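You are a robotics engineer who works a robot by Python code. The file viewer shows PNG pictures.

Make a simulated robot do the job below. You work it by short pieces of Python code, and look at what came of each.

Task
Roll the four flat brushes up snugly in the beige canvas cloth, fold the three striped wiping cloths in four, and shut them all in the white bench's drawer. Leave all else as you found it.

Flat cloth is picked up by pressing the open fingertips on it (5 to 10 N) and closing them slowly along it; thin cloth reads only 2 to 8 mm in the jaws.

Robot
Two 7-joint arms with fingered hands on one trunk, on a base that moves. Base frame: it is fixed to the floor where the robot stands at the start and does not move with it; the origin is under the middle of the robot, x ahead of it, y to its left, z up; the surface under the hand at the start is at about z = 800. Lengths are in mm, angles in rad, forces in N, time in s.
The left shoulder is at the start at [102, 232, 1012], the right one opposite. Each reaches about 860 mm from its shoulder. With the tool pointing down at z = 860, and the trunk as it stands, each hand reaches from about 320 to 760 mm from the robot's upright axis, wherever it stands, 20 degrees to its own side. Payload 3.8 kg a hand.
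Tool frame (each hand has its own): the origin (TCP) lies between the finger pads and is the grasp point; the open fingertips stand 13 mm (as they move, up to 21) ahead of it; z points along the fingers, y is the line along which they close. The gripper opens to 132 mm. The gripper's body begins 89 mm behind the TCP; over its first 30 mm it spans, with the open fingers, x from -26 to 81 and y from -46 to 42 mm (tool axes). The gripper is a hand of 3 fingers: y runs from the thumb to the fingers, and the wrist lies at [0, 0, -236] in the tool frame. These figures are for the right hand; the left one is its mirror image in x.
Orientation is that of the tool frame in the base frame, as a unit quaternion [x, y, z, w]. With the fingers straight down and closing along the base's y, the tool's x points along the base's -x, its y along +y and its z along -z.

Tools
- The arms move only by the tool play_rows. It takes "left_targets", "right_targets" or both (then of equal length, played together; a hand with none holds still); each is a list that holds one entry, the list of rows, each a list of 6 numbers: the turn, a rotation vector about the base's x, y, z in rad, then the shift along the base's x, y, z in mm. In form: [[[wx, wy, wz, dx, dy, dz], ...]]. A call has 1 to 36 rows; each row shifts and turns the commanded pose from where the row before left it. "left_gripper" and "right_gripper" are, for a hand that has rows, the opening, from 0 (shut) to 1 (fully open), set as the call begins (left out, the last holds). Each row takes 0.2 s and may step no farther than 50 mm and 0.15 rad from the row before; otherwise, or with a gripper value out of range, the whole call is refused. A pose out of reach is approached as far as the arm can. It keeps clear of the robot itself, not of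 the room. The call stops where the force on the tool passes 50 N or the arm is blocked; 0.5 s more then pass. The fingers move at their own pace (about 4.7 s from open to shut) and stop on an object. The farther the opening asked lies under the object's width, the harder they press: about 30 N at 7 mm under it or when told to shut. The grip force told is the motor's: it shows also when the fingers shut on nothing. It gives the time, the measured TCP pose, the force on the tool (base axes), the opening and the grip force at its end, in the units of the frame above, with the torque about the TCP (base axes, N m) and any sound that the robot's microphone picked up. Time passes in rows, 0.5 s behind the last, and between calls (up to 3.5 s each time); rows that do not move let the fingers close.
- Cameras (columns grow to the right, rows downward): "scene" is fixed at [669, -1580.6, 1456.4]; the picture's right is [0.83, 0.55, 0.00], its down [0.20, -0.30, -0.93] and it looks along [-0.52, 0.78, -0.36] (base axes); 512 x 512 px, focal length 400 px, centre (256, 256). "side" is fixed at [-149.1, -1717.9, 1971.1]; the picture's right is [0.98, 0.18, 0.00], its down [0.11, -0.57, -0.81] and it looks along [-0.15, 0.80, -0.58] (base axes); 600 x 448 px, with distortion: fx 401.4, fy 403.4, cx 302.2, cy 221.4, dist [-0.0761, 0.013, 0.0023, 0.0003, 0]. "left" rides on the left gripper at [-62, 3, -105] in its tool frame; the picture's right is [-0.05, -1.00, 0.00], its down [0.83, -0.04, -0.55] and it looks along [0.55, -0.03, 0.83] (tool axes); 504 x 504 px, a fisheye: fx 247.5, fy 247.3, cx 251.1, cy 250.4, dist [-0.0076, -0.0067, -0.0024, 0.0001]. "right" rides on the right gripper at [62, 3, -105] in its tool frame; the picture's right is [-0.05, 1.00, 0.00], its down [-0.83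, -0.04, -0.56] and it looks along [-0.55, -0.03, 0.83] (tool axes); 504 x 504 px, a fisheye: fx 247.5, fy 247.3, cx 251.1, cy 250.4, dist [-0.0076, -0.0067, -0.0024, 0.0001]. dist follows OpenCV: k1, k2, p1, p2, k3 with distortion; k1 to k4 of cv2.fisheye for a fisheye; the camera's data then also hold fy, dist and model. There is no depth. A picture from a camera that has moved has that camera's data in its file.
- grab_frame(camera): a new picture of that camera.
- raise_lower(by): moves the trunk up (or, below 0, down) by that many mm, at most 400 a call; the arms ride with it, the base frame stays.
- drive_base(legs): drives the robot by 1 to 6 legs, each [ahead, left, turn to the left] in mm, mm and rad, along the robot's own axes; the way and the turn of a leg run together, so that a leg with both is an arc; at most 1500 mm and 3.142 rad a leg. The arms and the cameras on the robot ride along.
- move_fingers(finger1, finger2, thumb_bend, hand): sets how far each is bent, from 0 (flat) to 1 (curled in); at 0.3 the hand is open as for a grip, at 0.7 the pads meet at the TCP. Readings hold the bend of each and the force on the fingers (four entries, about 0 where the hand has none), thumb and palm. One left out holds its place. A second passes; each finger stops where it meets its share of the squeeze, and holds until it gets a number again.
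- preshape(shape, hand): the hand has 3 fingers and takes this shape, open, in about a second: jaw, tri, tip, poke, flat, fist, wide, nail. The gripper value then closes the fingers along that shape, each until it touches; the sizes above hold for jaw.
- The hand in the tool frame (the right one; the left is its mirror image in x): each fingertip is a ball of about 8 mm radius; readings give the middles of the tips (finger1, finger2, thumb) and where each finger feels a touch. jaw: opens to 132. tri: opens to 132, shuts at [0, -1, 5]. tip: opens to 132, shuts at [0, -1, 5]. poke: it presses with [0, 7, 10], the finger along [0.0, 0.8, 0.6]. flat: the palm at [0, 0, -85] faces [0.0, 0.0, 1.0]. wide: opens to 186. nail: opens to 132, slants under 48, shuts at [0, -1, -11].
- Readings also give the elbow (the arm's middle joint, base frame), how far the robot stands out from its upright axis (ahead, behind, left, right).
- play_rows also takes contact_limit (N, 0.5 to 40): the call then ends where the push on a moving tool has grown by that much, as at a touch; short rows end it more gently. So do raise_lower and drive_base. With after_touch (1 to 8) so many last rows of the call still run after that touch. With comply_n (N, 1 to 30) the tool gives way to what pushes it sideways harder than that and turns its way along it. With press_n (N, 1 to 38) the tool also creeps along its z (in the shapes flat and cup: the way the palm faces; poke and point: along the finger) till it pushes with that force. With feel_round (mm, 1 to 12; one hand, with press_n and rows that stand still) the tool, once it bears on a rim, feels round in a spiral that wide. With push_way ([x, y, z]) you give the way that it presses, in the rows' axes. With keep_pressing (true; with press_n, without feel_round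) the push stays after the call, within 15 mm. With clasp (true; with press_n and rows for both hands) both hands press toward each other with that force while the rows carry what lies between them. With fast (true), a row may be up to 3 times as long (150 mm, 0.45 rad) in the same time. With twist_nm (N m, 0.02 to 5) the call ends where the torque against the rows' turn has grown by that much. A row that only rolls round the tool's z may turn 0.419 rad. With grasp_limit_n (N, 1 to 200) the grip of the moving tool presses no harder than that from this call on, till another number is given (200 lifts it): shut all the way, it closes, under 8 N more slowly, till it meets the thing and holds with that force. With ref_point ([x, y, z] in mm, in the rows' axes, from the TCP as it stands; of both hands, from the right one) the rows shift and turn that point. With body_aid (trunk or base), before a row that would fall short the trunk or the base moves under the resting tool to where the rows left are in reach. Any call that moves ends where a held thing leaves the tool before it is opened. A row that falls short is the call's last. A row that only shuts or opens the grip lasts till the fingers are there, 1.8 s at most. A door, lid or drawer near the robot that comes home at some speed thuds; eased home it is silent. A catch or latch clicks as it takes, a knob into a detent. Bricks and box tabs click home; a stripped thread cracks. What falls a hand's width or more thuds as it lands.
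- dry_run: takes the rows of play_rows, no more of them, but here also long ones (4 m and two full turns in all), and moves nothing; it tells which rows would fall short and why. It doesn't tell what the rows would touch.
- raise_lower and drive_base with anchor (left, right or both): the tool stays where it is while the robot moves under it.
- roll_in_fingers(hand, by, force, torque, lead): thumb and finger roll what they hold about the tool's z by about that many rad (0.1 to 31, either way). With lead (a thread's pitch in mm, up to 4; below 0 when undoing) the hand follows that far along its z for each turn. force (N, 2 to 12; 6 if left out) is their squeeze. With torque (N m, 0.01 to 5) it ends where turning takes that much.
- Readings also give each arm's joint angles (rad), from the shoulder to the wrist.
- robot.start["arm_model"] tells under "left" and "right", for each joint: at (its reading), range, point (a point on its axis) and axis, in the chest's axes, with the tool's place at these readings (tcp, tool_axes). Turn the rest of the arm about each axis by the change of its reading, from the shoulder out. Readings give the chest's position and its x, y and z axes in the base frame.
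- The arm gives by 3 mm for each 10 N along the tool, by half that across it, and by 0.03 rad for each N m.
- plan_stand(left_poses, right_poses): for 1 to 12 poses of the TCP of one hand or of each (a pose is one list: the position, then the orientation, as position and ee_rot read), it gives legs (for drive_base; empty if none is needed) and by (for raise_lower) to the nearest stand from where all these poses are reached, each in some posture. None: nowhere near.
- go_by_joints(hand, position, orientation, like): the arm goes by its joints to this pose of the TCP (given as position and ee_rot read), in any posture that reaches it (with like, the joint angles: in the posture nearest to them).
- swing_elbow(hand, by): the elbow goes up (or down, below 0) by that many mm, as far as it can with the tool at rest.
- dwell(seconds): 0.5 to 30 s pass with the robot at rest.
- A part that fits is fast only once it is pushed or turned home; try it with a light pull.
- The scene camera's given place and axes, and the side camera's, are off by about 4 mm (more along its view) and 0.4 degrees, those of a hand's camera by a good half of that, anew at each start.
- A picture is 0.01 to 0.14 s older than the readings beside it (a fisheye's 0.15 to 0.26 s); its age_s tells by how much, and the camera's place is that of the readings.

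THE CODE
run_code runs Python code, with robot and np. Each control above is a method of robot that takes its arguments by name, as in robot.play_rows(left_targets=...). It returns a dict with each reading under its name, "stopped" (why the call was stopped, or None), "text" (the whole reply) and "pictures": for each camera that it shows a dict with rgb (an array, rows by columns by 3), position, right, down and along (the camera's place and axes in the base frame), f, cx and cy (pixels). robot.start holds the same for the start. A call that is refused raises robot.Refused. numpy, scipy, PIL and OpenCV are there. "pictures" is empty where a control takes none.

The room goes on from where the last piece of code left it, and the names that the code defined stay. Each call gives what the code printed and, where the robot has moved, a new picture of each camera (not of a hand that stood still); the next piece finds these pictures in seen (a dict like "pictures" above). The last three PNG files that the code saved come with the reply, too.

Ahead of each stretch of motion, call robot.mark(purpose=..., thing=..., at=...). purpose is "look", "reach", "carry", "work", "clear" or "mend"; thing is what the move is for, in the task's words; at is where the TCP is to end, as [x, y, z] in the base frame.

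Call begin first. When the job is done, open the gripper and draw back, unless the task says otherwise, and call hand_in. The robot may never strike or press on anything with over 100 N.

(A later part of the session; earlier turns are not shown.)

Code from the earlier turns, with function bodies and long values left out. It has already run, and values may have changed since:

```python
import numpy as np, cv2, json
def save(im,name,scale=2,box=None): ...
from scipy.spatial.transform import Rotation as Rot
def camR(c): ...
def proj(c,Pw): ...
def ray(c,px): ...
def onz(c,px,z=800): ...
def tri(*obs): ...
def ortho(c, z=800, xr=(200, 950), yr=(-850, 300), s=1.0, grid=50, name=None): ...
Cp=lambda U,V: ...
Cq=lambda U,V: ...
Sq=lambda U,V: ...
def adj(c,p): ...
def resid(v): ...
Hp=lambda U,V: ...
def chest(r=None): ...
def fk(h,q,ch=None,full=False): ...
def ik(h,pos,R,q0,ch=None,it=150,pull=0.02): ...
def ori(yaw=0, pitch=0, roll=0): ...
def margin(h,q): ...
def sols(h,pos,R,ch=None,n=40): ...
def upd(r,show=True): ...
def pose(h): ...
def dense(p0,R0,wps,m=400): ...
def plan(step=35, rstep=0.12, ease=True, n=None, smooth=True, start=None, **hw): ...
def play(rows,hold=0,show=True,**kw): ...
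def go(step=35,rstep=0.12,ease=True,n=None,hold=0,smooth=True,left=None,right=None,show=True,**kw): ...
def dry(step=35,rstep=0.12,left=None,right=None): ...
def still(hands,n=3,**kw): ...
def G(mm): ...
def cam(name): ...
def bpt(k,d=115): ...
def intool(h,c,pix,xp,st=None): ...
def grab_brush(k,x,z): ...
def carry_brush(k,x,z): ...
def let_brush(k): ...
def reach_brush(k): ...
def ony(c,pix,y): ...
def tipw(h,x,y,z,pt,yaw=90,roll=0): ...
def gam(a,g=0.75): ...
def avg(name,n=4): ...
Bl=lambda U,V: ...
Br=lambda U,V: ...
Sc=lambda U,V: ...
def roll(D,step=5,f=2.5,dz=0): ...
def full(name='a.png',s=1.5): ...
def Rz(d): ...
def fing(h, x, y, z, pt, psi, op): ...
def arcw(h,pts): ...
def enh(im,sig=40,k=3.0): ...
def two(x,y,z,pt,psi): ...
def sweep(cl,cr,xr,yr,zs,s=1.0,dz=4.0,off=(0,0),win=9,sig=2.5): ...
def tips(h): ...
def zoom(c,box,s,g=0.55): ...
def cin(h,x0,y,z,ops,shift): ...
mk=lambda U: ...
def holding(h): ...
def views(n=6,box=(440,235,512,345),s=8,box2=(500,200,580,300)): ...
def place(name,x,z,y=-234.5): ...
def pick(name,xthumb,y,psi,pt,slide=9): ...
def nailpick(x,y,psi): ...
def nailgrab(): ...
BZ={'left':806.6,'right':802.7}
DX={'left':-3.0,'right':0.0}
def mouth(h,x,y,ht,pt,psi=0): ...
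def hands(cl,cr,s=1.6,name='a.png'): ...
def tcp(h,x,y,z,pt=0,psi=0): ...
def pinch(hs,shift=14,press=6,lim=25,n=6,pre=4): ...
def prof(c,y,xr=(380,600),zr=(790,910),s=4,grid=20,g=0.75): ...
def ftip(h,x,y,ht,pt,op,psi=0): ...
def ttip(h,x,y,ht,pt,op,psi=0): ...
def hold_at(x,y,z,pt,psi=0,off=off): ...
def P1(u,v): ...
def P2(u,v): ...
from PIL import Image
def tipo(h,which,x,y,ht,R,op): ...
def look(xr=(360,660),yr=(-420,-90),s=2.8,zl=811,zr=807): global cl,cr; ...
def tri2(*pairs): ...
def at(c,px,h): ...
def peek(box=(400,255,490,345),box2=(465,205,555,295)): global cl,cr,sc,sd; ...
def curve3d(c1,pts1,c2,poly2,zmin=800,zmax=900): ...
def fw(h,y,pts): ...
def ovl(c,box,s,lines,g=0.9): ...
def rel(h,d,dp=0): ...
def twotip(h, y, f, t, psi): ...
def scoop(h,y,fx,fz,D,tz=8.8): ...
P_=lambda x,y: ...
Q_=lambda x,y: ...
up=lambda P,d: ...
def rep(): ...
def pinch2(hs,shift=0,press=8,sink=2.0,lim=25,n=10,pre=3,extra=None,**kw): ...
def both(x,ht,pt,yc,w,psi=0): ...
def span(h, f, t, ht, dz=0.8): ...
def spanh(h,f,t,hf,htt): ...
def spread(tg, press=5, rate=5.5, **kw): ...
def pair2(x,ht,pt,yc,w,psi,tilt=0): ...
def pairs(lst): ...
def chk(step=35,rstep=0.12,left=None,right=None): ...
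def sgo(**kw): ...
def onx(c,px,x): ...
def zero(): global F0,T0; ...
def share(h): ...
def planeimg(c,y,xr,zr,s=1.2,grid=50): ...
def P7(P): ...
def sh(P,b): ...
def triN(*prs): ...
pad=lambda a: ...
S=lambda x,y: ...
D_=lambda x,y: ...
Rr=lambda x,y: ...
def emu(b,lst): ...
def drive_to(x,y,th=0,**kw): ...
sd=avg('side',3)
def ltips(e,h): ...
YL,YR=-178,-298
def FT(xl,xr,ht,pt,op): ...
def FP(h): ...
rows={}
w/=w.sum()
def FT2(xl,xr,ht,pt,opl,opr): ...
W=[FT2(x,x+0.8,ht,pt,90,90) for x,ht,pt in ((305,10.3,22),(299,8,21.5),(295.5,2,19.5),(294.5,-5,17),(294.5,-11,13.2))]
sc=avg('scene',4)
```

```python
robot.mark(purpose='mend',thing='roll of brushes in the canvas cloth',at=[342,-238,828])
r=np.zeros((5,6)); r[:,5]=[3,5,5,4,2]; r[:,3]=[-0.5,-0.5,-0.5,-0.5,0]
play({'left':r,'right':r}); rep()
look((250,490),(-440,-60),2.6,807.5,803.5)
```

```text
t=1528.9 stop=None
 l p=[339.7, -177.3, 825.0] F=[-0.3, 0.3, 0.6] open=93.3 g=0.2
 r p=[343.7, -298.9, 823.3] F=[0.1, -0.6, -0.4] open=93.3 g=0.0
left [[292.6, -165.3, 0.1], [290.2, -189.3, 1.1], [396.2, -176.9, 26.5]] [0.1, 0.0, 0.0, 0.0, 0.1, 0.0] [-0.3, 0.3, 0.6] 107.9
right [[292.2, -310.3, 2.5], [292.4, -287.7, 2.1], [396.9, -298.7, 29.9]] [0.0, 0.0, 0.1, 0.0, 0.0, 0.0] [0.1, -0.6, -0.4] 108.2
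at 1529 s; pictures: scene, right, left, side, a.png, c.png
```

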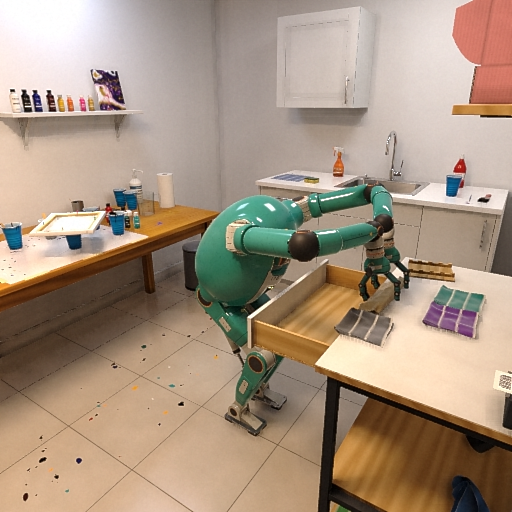

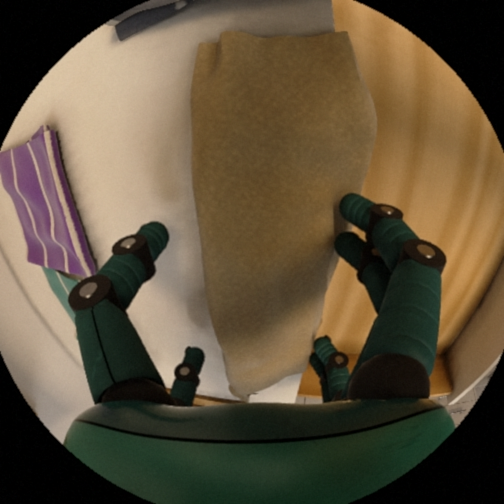

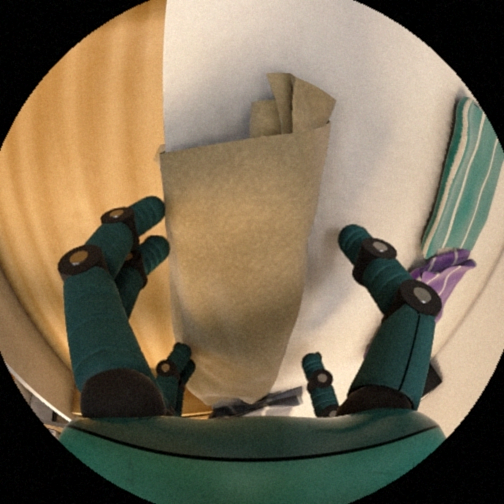

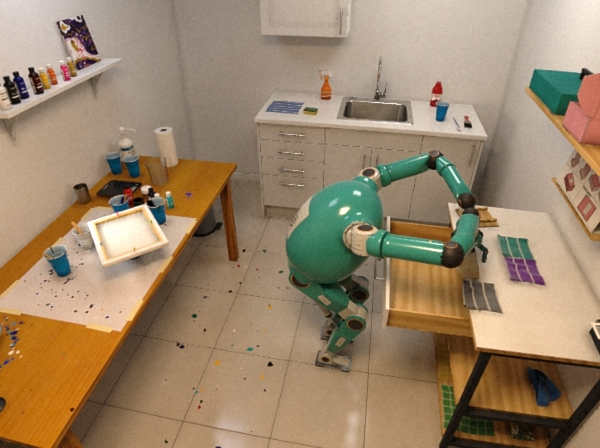

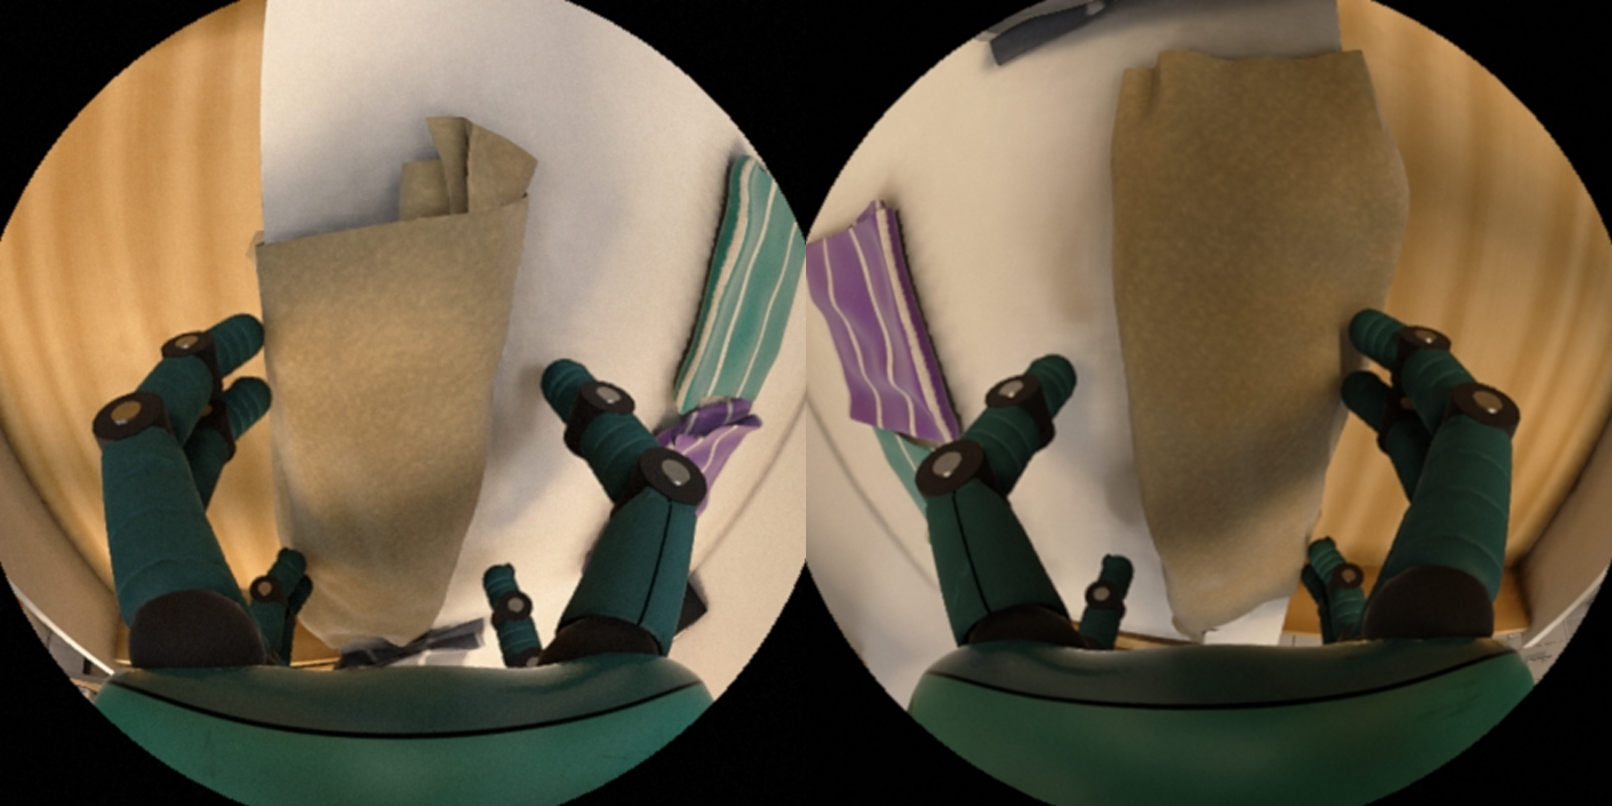

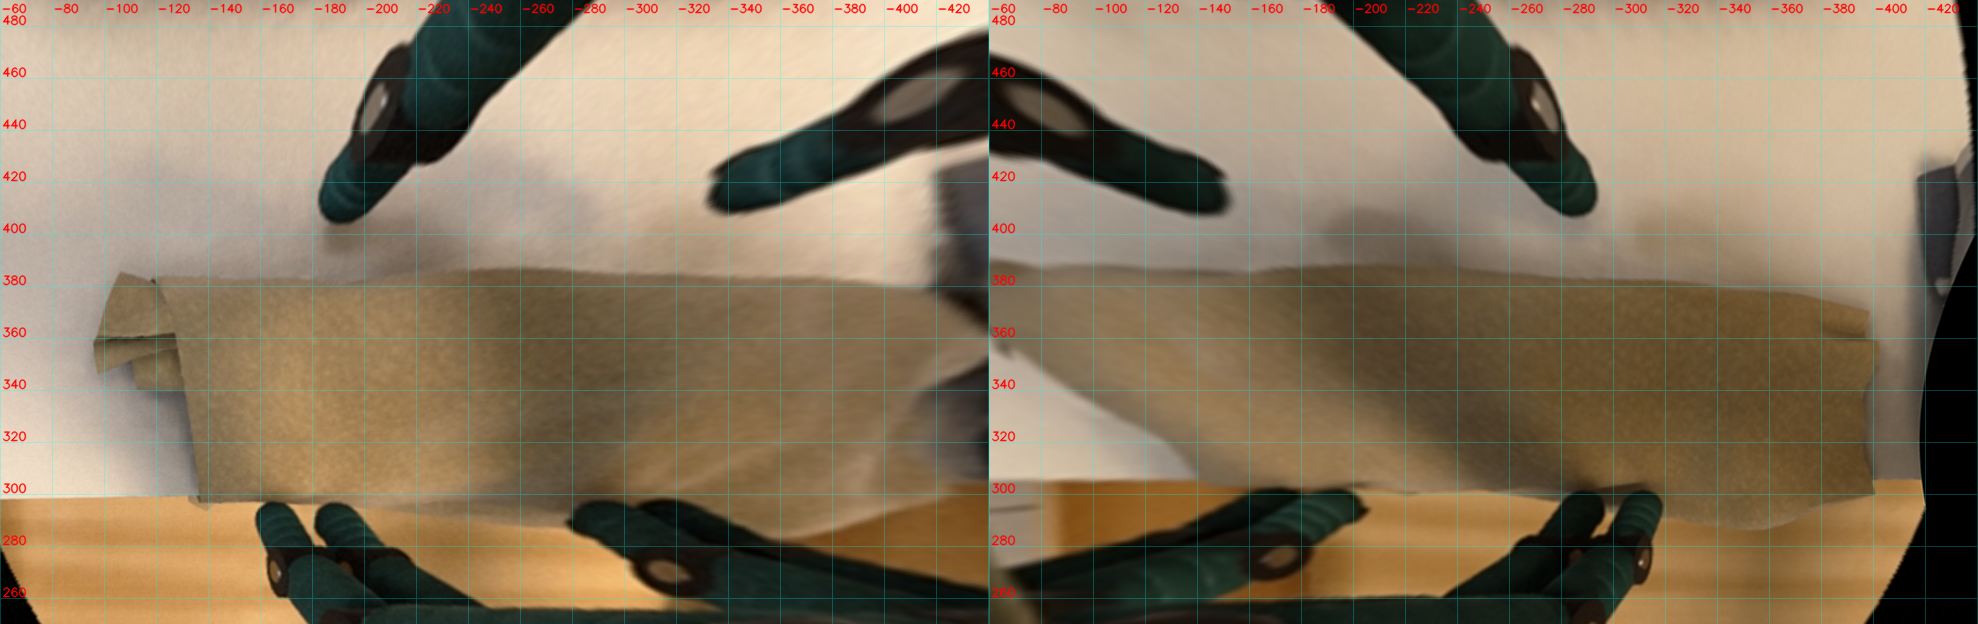

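```python
robot.mark(purpose='reach',thing='roll of brushes in the canvas cloth',at=[320,-238,807])
def SC(fx,fz,D,tz):
    L=scoop('left',YL,fx,fz,D,tz); pR,RR=scoop('right',YR,fx+0.5,fz,D,tz)
    return L,(pR,RR)
W=[SC(290.5,-13,108,10.5)]
go(left=[w[0] for w in W],right=[w[1] for w in W],step=5,rstep=0.03); rep()
Ds=np.linspace(108,69,8)[1:]
W=[SC(289.5,-13,D,10.5) for D in Ds]
go(left=[w[0] for w in W],right=[w[1] for w in W],n=7,ease=False,hold=1,left_gripper=G(52),right_gripper=G(52),grasp_limit_n=10); rep()
look((250,490),(-440,-60),2.6,822,818)
sc=avg('scene',4); Image.fromarray(zoom(sc,(335,250,435,335),12,1.0)).save('b.png')
```

```text
t=1530.4 stop=None
 l p=[338.6, -177.9, 809.6] F=[-0.5, 0.2, 1.0] open=93.3 g=0.1
 r p=[343.1, -298.2, 805.2] F=[0.1, -0.6, -0.3] open=93.3 g=0.0
left [[291.2, -166.2, -14.6], [288.9, -190.2, -13.4], [395.2, -177.2, 10.3]] [0.2, 0.2, 0.1, 0.1, 0.0, 0.0] [-0.5, 0.2, 1.0] 107.9
right [[291.0, -309.3, -13.8], [291.2, -286.7, -14.2], [396.6, -298.2, 10.0]] [0.1, 0.0, 0.0, 0.0, 0.1, 0.0] [0.1, -0.6, -0.3] 108.2
t=1532.6 stop=None
 l p=[316.2, -178.2, 809.9] F=[-2.8, -0.1, 0.9] open=40.3 g=0.9
 r p=[319.8, -298.0, 806.4] F=[-2.2, -0.1, -0.4] open=38.8 g=1.6
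left [[294.5, -165.9, -10.0], [295.3, -189.8, -9.9], [345.0, -178.7, 9.0]] [0.0, 0.1, 0.1, 0.1, 0.0, 0.1] [-2.8, -0.1, 0.9] 53.6
right [[297.5, -310.1, -9.2], [297.4, -285.9, -10.1], [347.0, -298.7, 9.5]] [0.0, 0.1, 0.0, 0.0, 0.0, 0.0] [-2.2, -0.1, -0.4] 53.1
at 1533 s; pictures: scene, right, left, side, a.png, c.png, b.png
```

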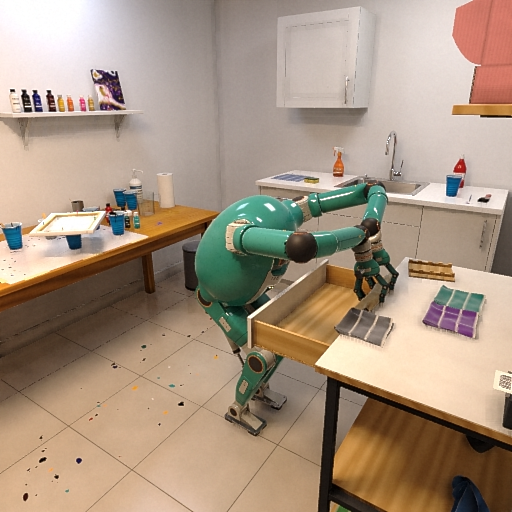

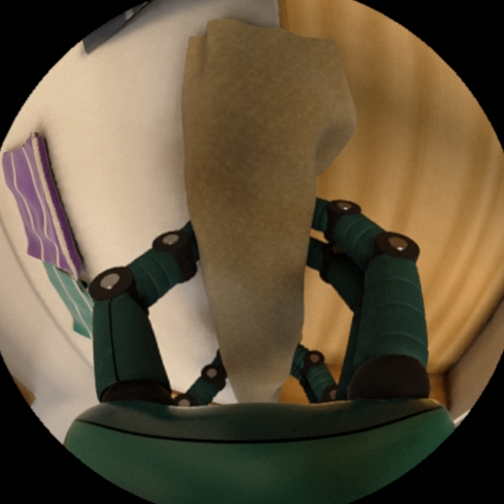

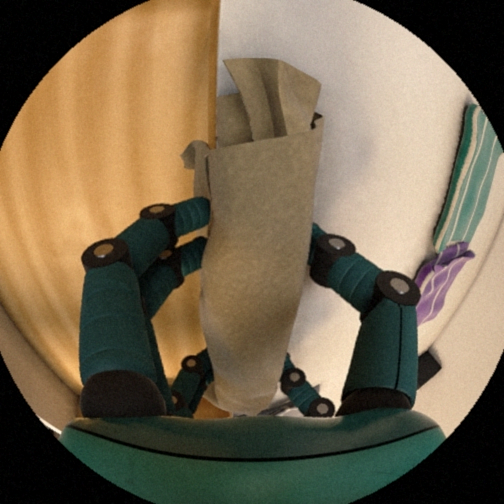

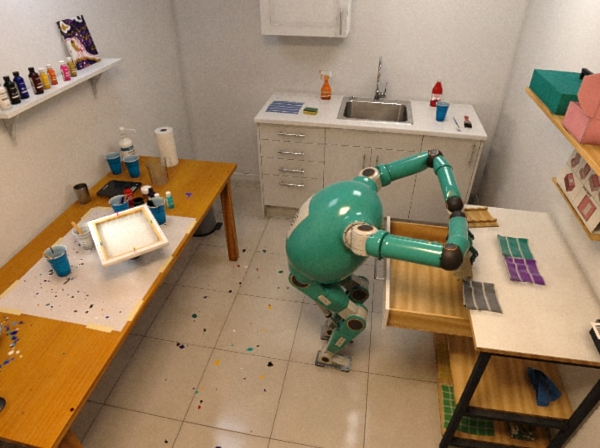

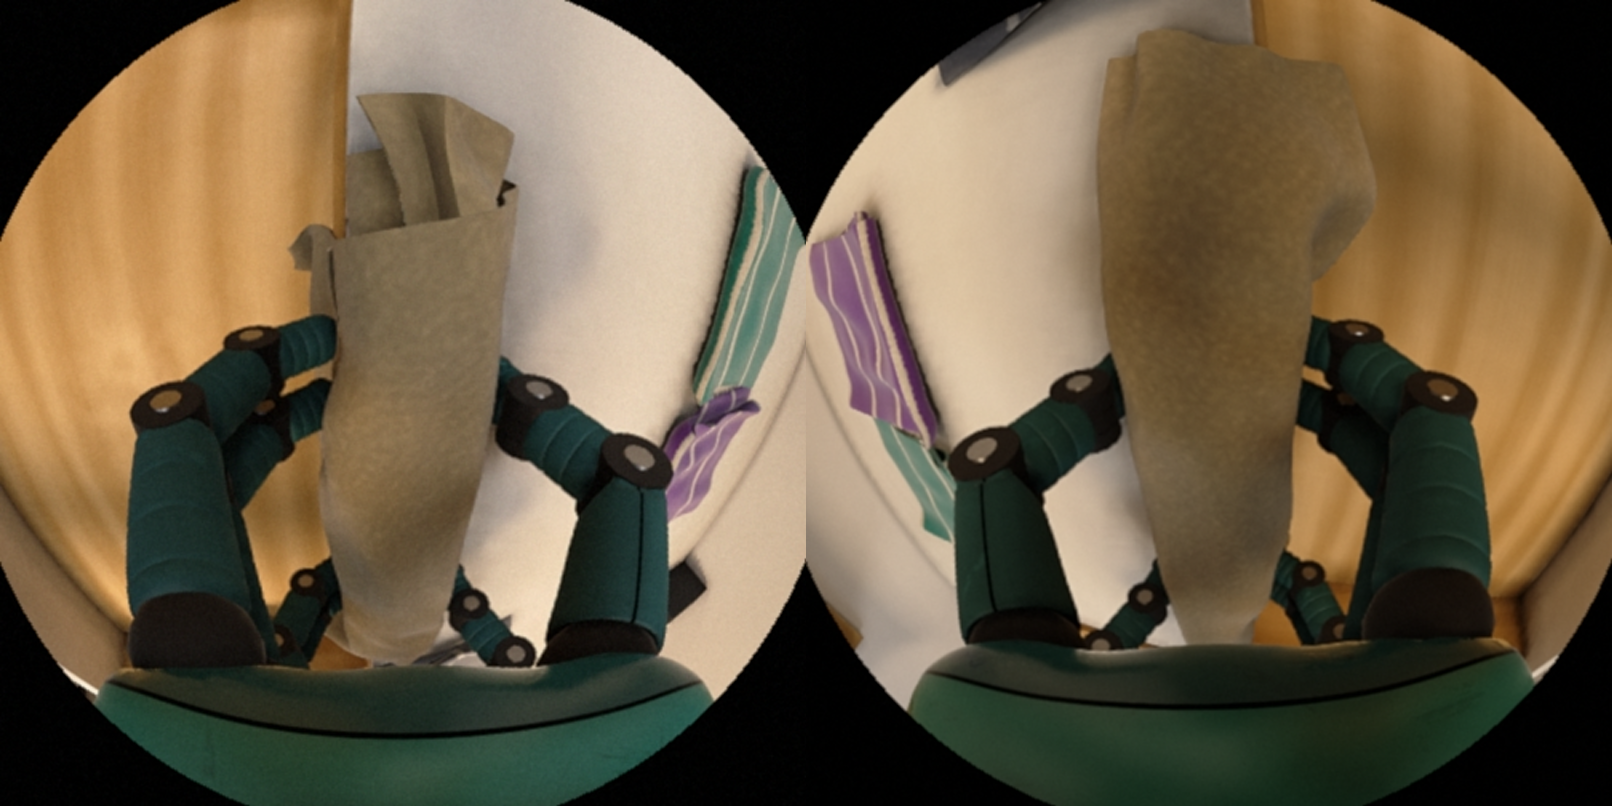

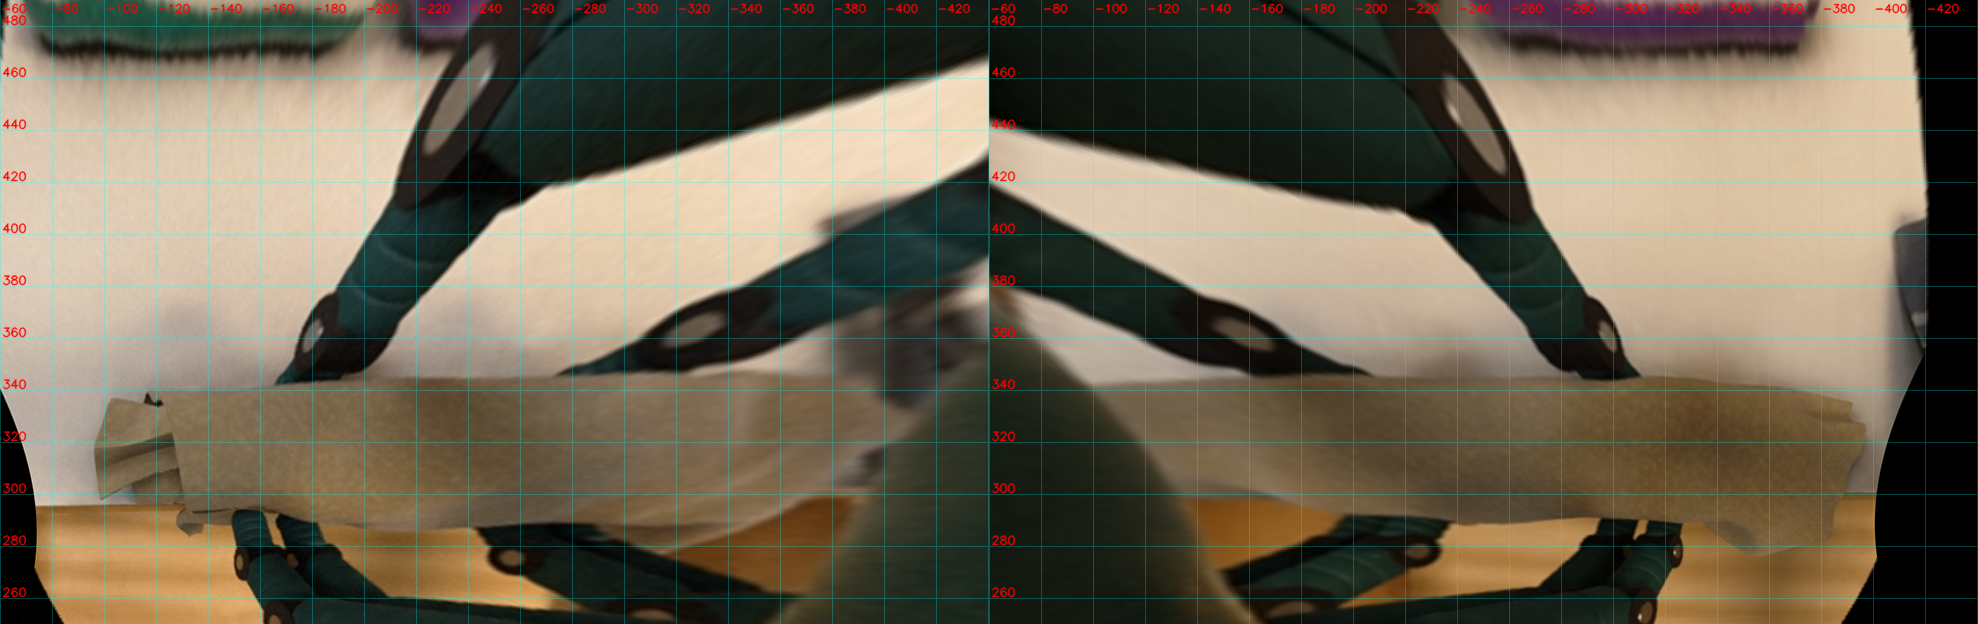

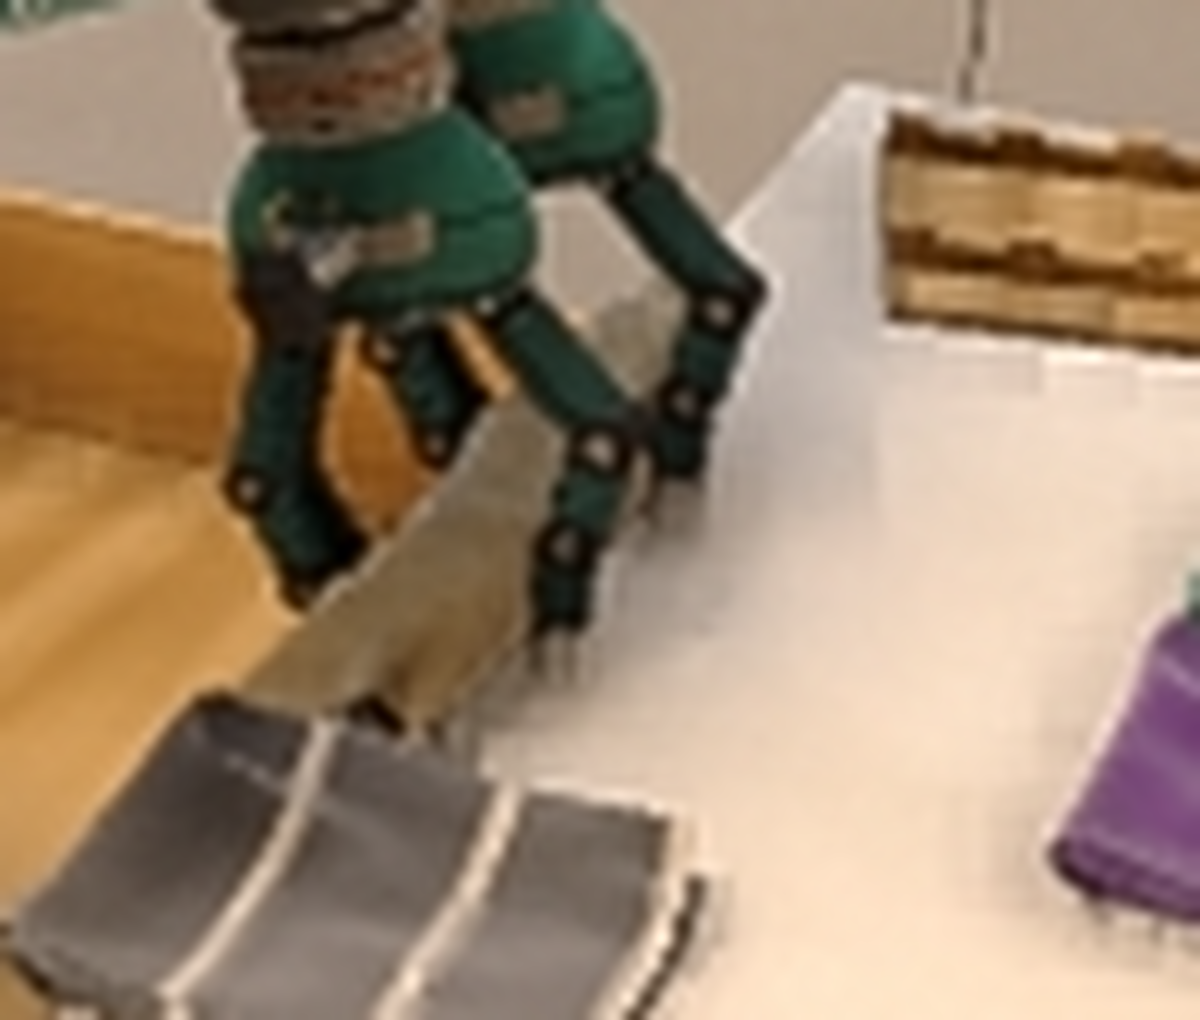

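```python
def SC(fx,fz,D,tz,dr=2.0):
    return scoop('left',YL,fx,fz,D,tz),scoop('right',YR,fx+dr,fz,D,tz)
W=[SC(292.5,fz,D,9.8) for D,fz in ((49,-11),(44,-11.5),(39,-12),(34,-11.5))]
go(left=[w[0] for w in W],right=[w[1] for w in W],n=4,ease=False,hold=1,left_gripper=G(19),right_gripper=G(19),grasp_limit_n=10); rep()
peek((335,250,435,335),(430,210,520,300))
```

```text
t=1534.3 stop=None
 l p=[300.2, -178.5, 809.2] F=[-1.6, 0.2, 0.4] open=15.5 g=3.4
 r p=[304.6, -297.4, 805.7] F=[-1.4, -0.5, -0.6] open=19.0 g=5.7
left [[296.3, -166.2, -7.6], [296.0, -190.6, -8.2], [314.3, -177.8, 8.1]] [0.1, 0.1, 0.1, 0.0, 0.0, 0.1] [-1.6, 0.2, 0.4] 24.1
right [[295.7, -309.8, -8.0], [296.3, -286.0, -7.0], [317.4, -296.8, 9.9]] [0.0, 0.0, 0.1, 0.0, 0.1, 0.0] [-1.4, -0.5, -0.6] 27.5
at 1537 s; pictures: scene, right, left, side, a.png, b.png
```

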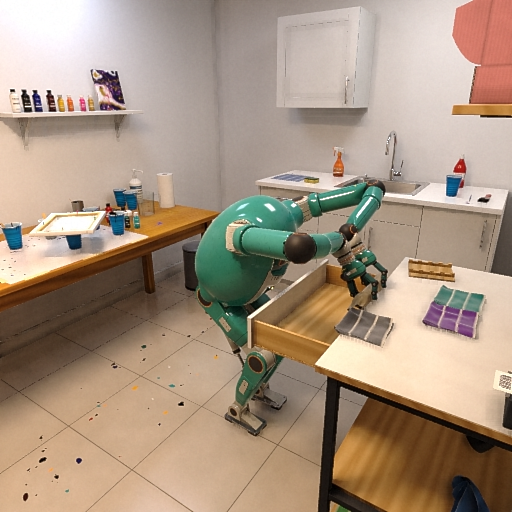

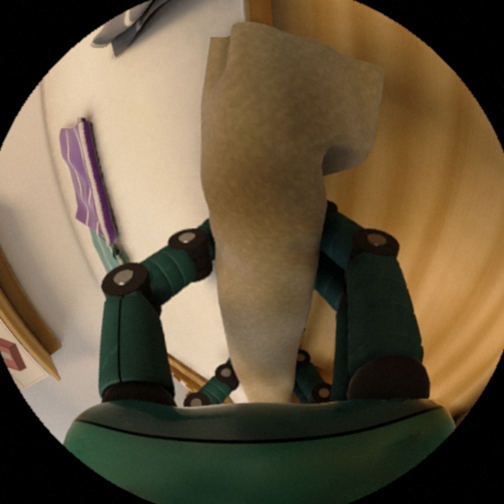

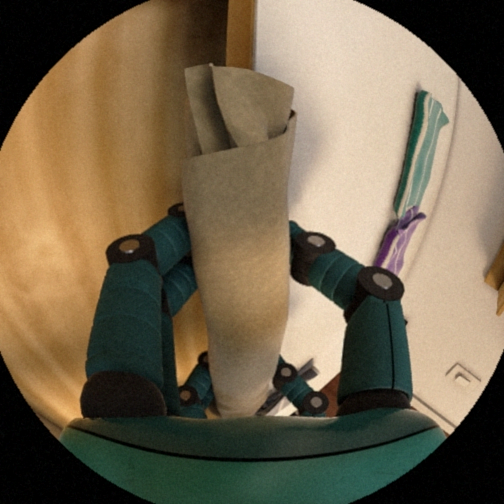

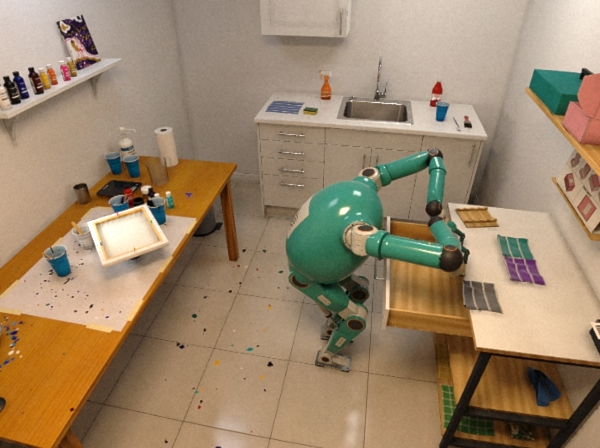

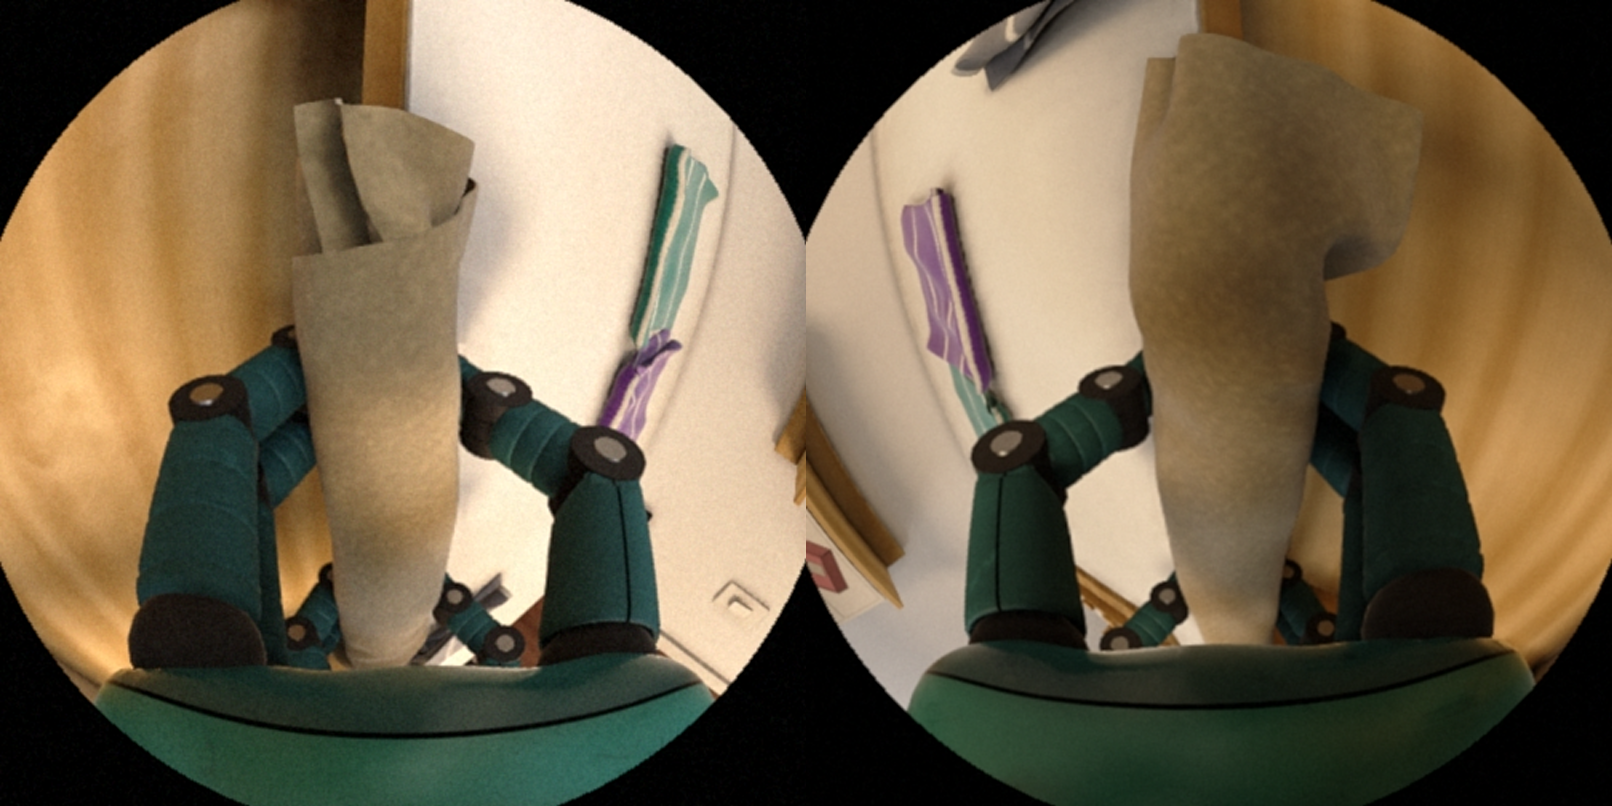

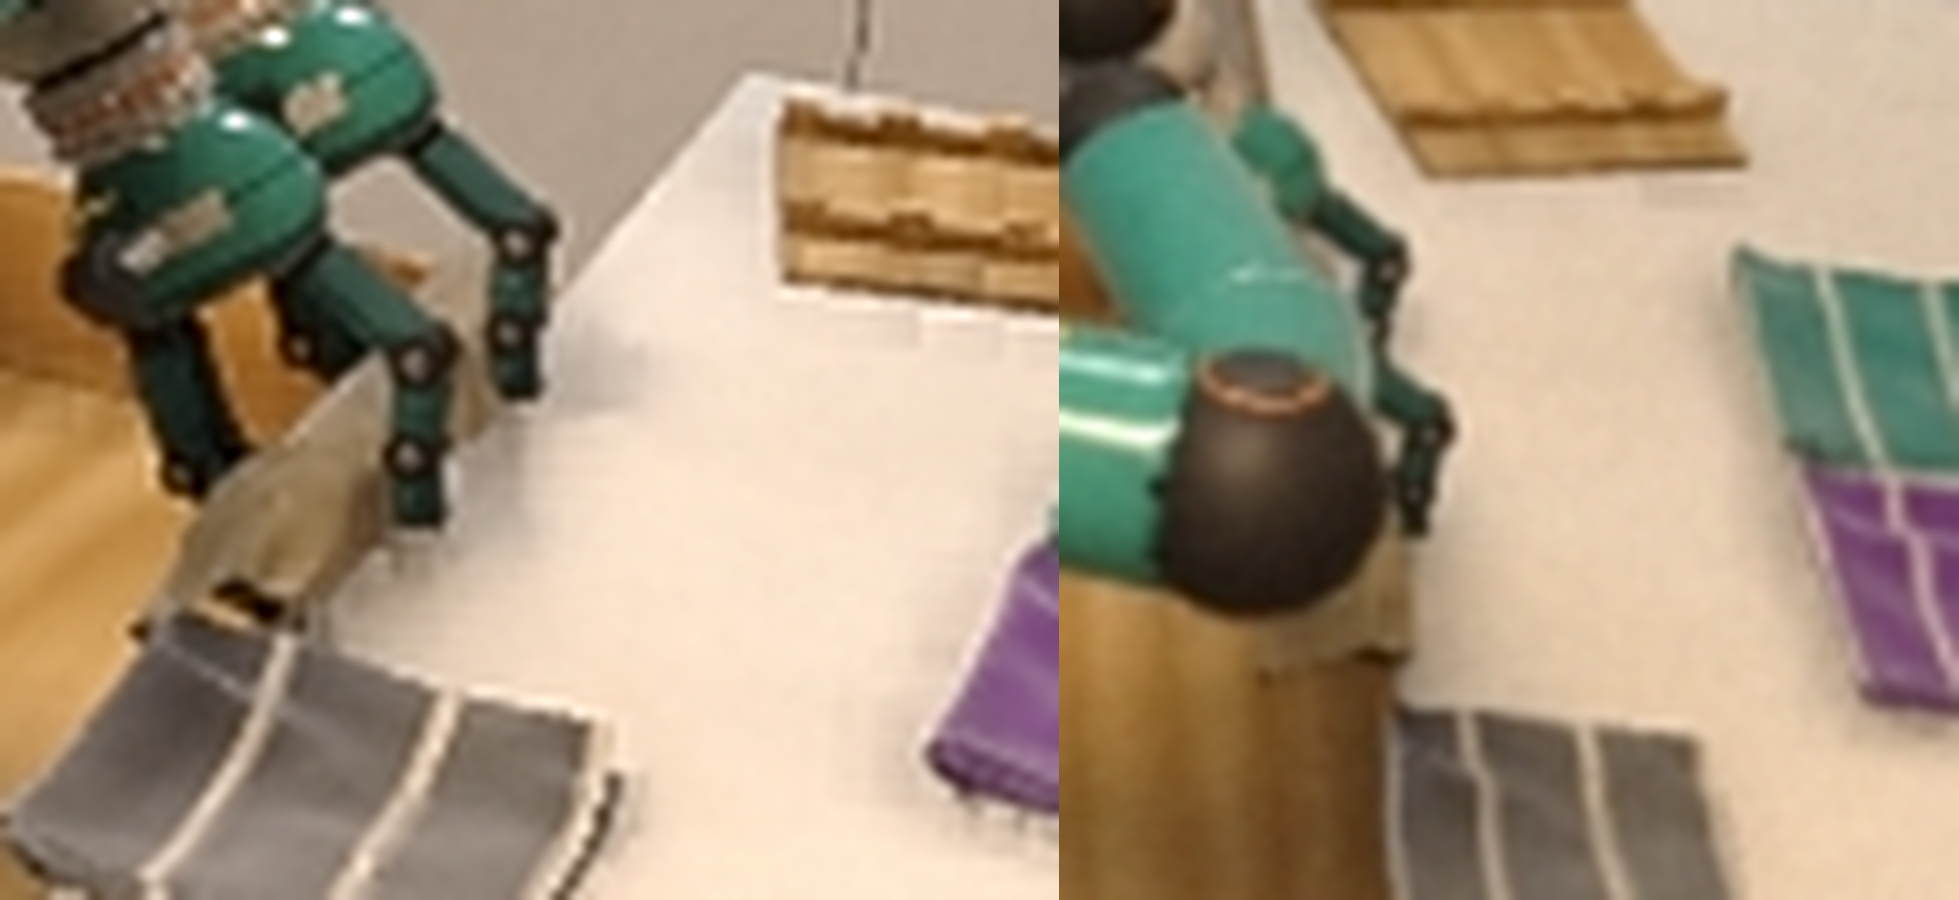

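```python
robot.mark(purpose='carry',thing='roll of brushes in the canvas cloth',at=[75,-238,690])
def rel(d,dp=0):
    o={}
    for h in('left','right'):
        p,R=pose(h); o[h]=(p+np.array(d,float),Rot.from_euler('y',-dp,degrees=True).as_matrix()@R)
    return o
def rels(lst): 
    W=[rel(*a) for a in lst]; return dict(left=[w['left'] for w in W],right=[w['right'] for w in W])
sgo(**rels([([-4,0,6],0),([-22,0,16],0),([-75,0,8],0)]),step=10); rep()
peek((300,250,410,345),(400,200,510,310))
Image.fromarray(np.hstack([planeimg(sc,-390,(150,330),(720,880),5,20),planeimg(sd,-390,(150,330),(720,880),5,20)])).save('c.png')
```

```text
t=1539.4 stop=None
 l p=[226.3, -178.2, 817.2] F=[-0.2, 0.1, -0.2] open=12.8 g=0.7
 r p=[230.9, -298.0, 812.9] F=[0.0, -0.5, -0.8] open=16.7 g=0.4
left [[222.0, -165.5, -2.6], [221.7, -190.2, -2.7], [244.6, -178.4, 16.8]] [0.0, 0.0, 0.1, 0.0, 0.0, 0.1] [-0.2, 0.1, -0.2] 29.9
right [[222.7, -310.5, -2.6], [222.4, -286.0, -2.5], [247.4, -298.3, 18.1]] [0.0, 0.0, 0.0, 0.1, 0.1, 0.0] [0.0, -0.5, -0.8] 32.2
at 1540 s; pictures: scene, right, left, side, a.png, b.png, c.png
```

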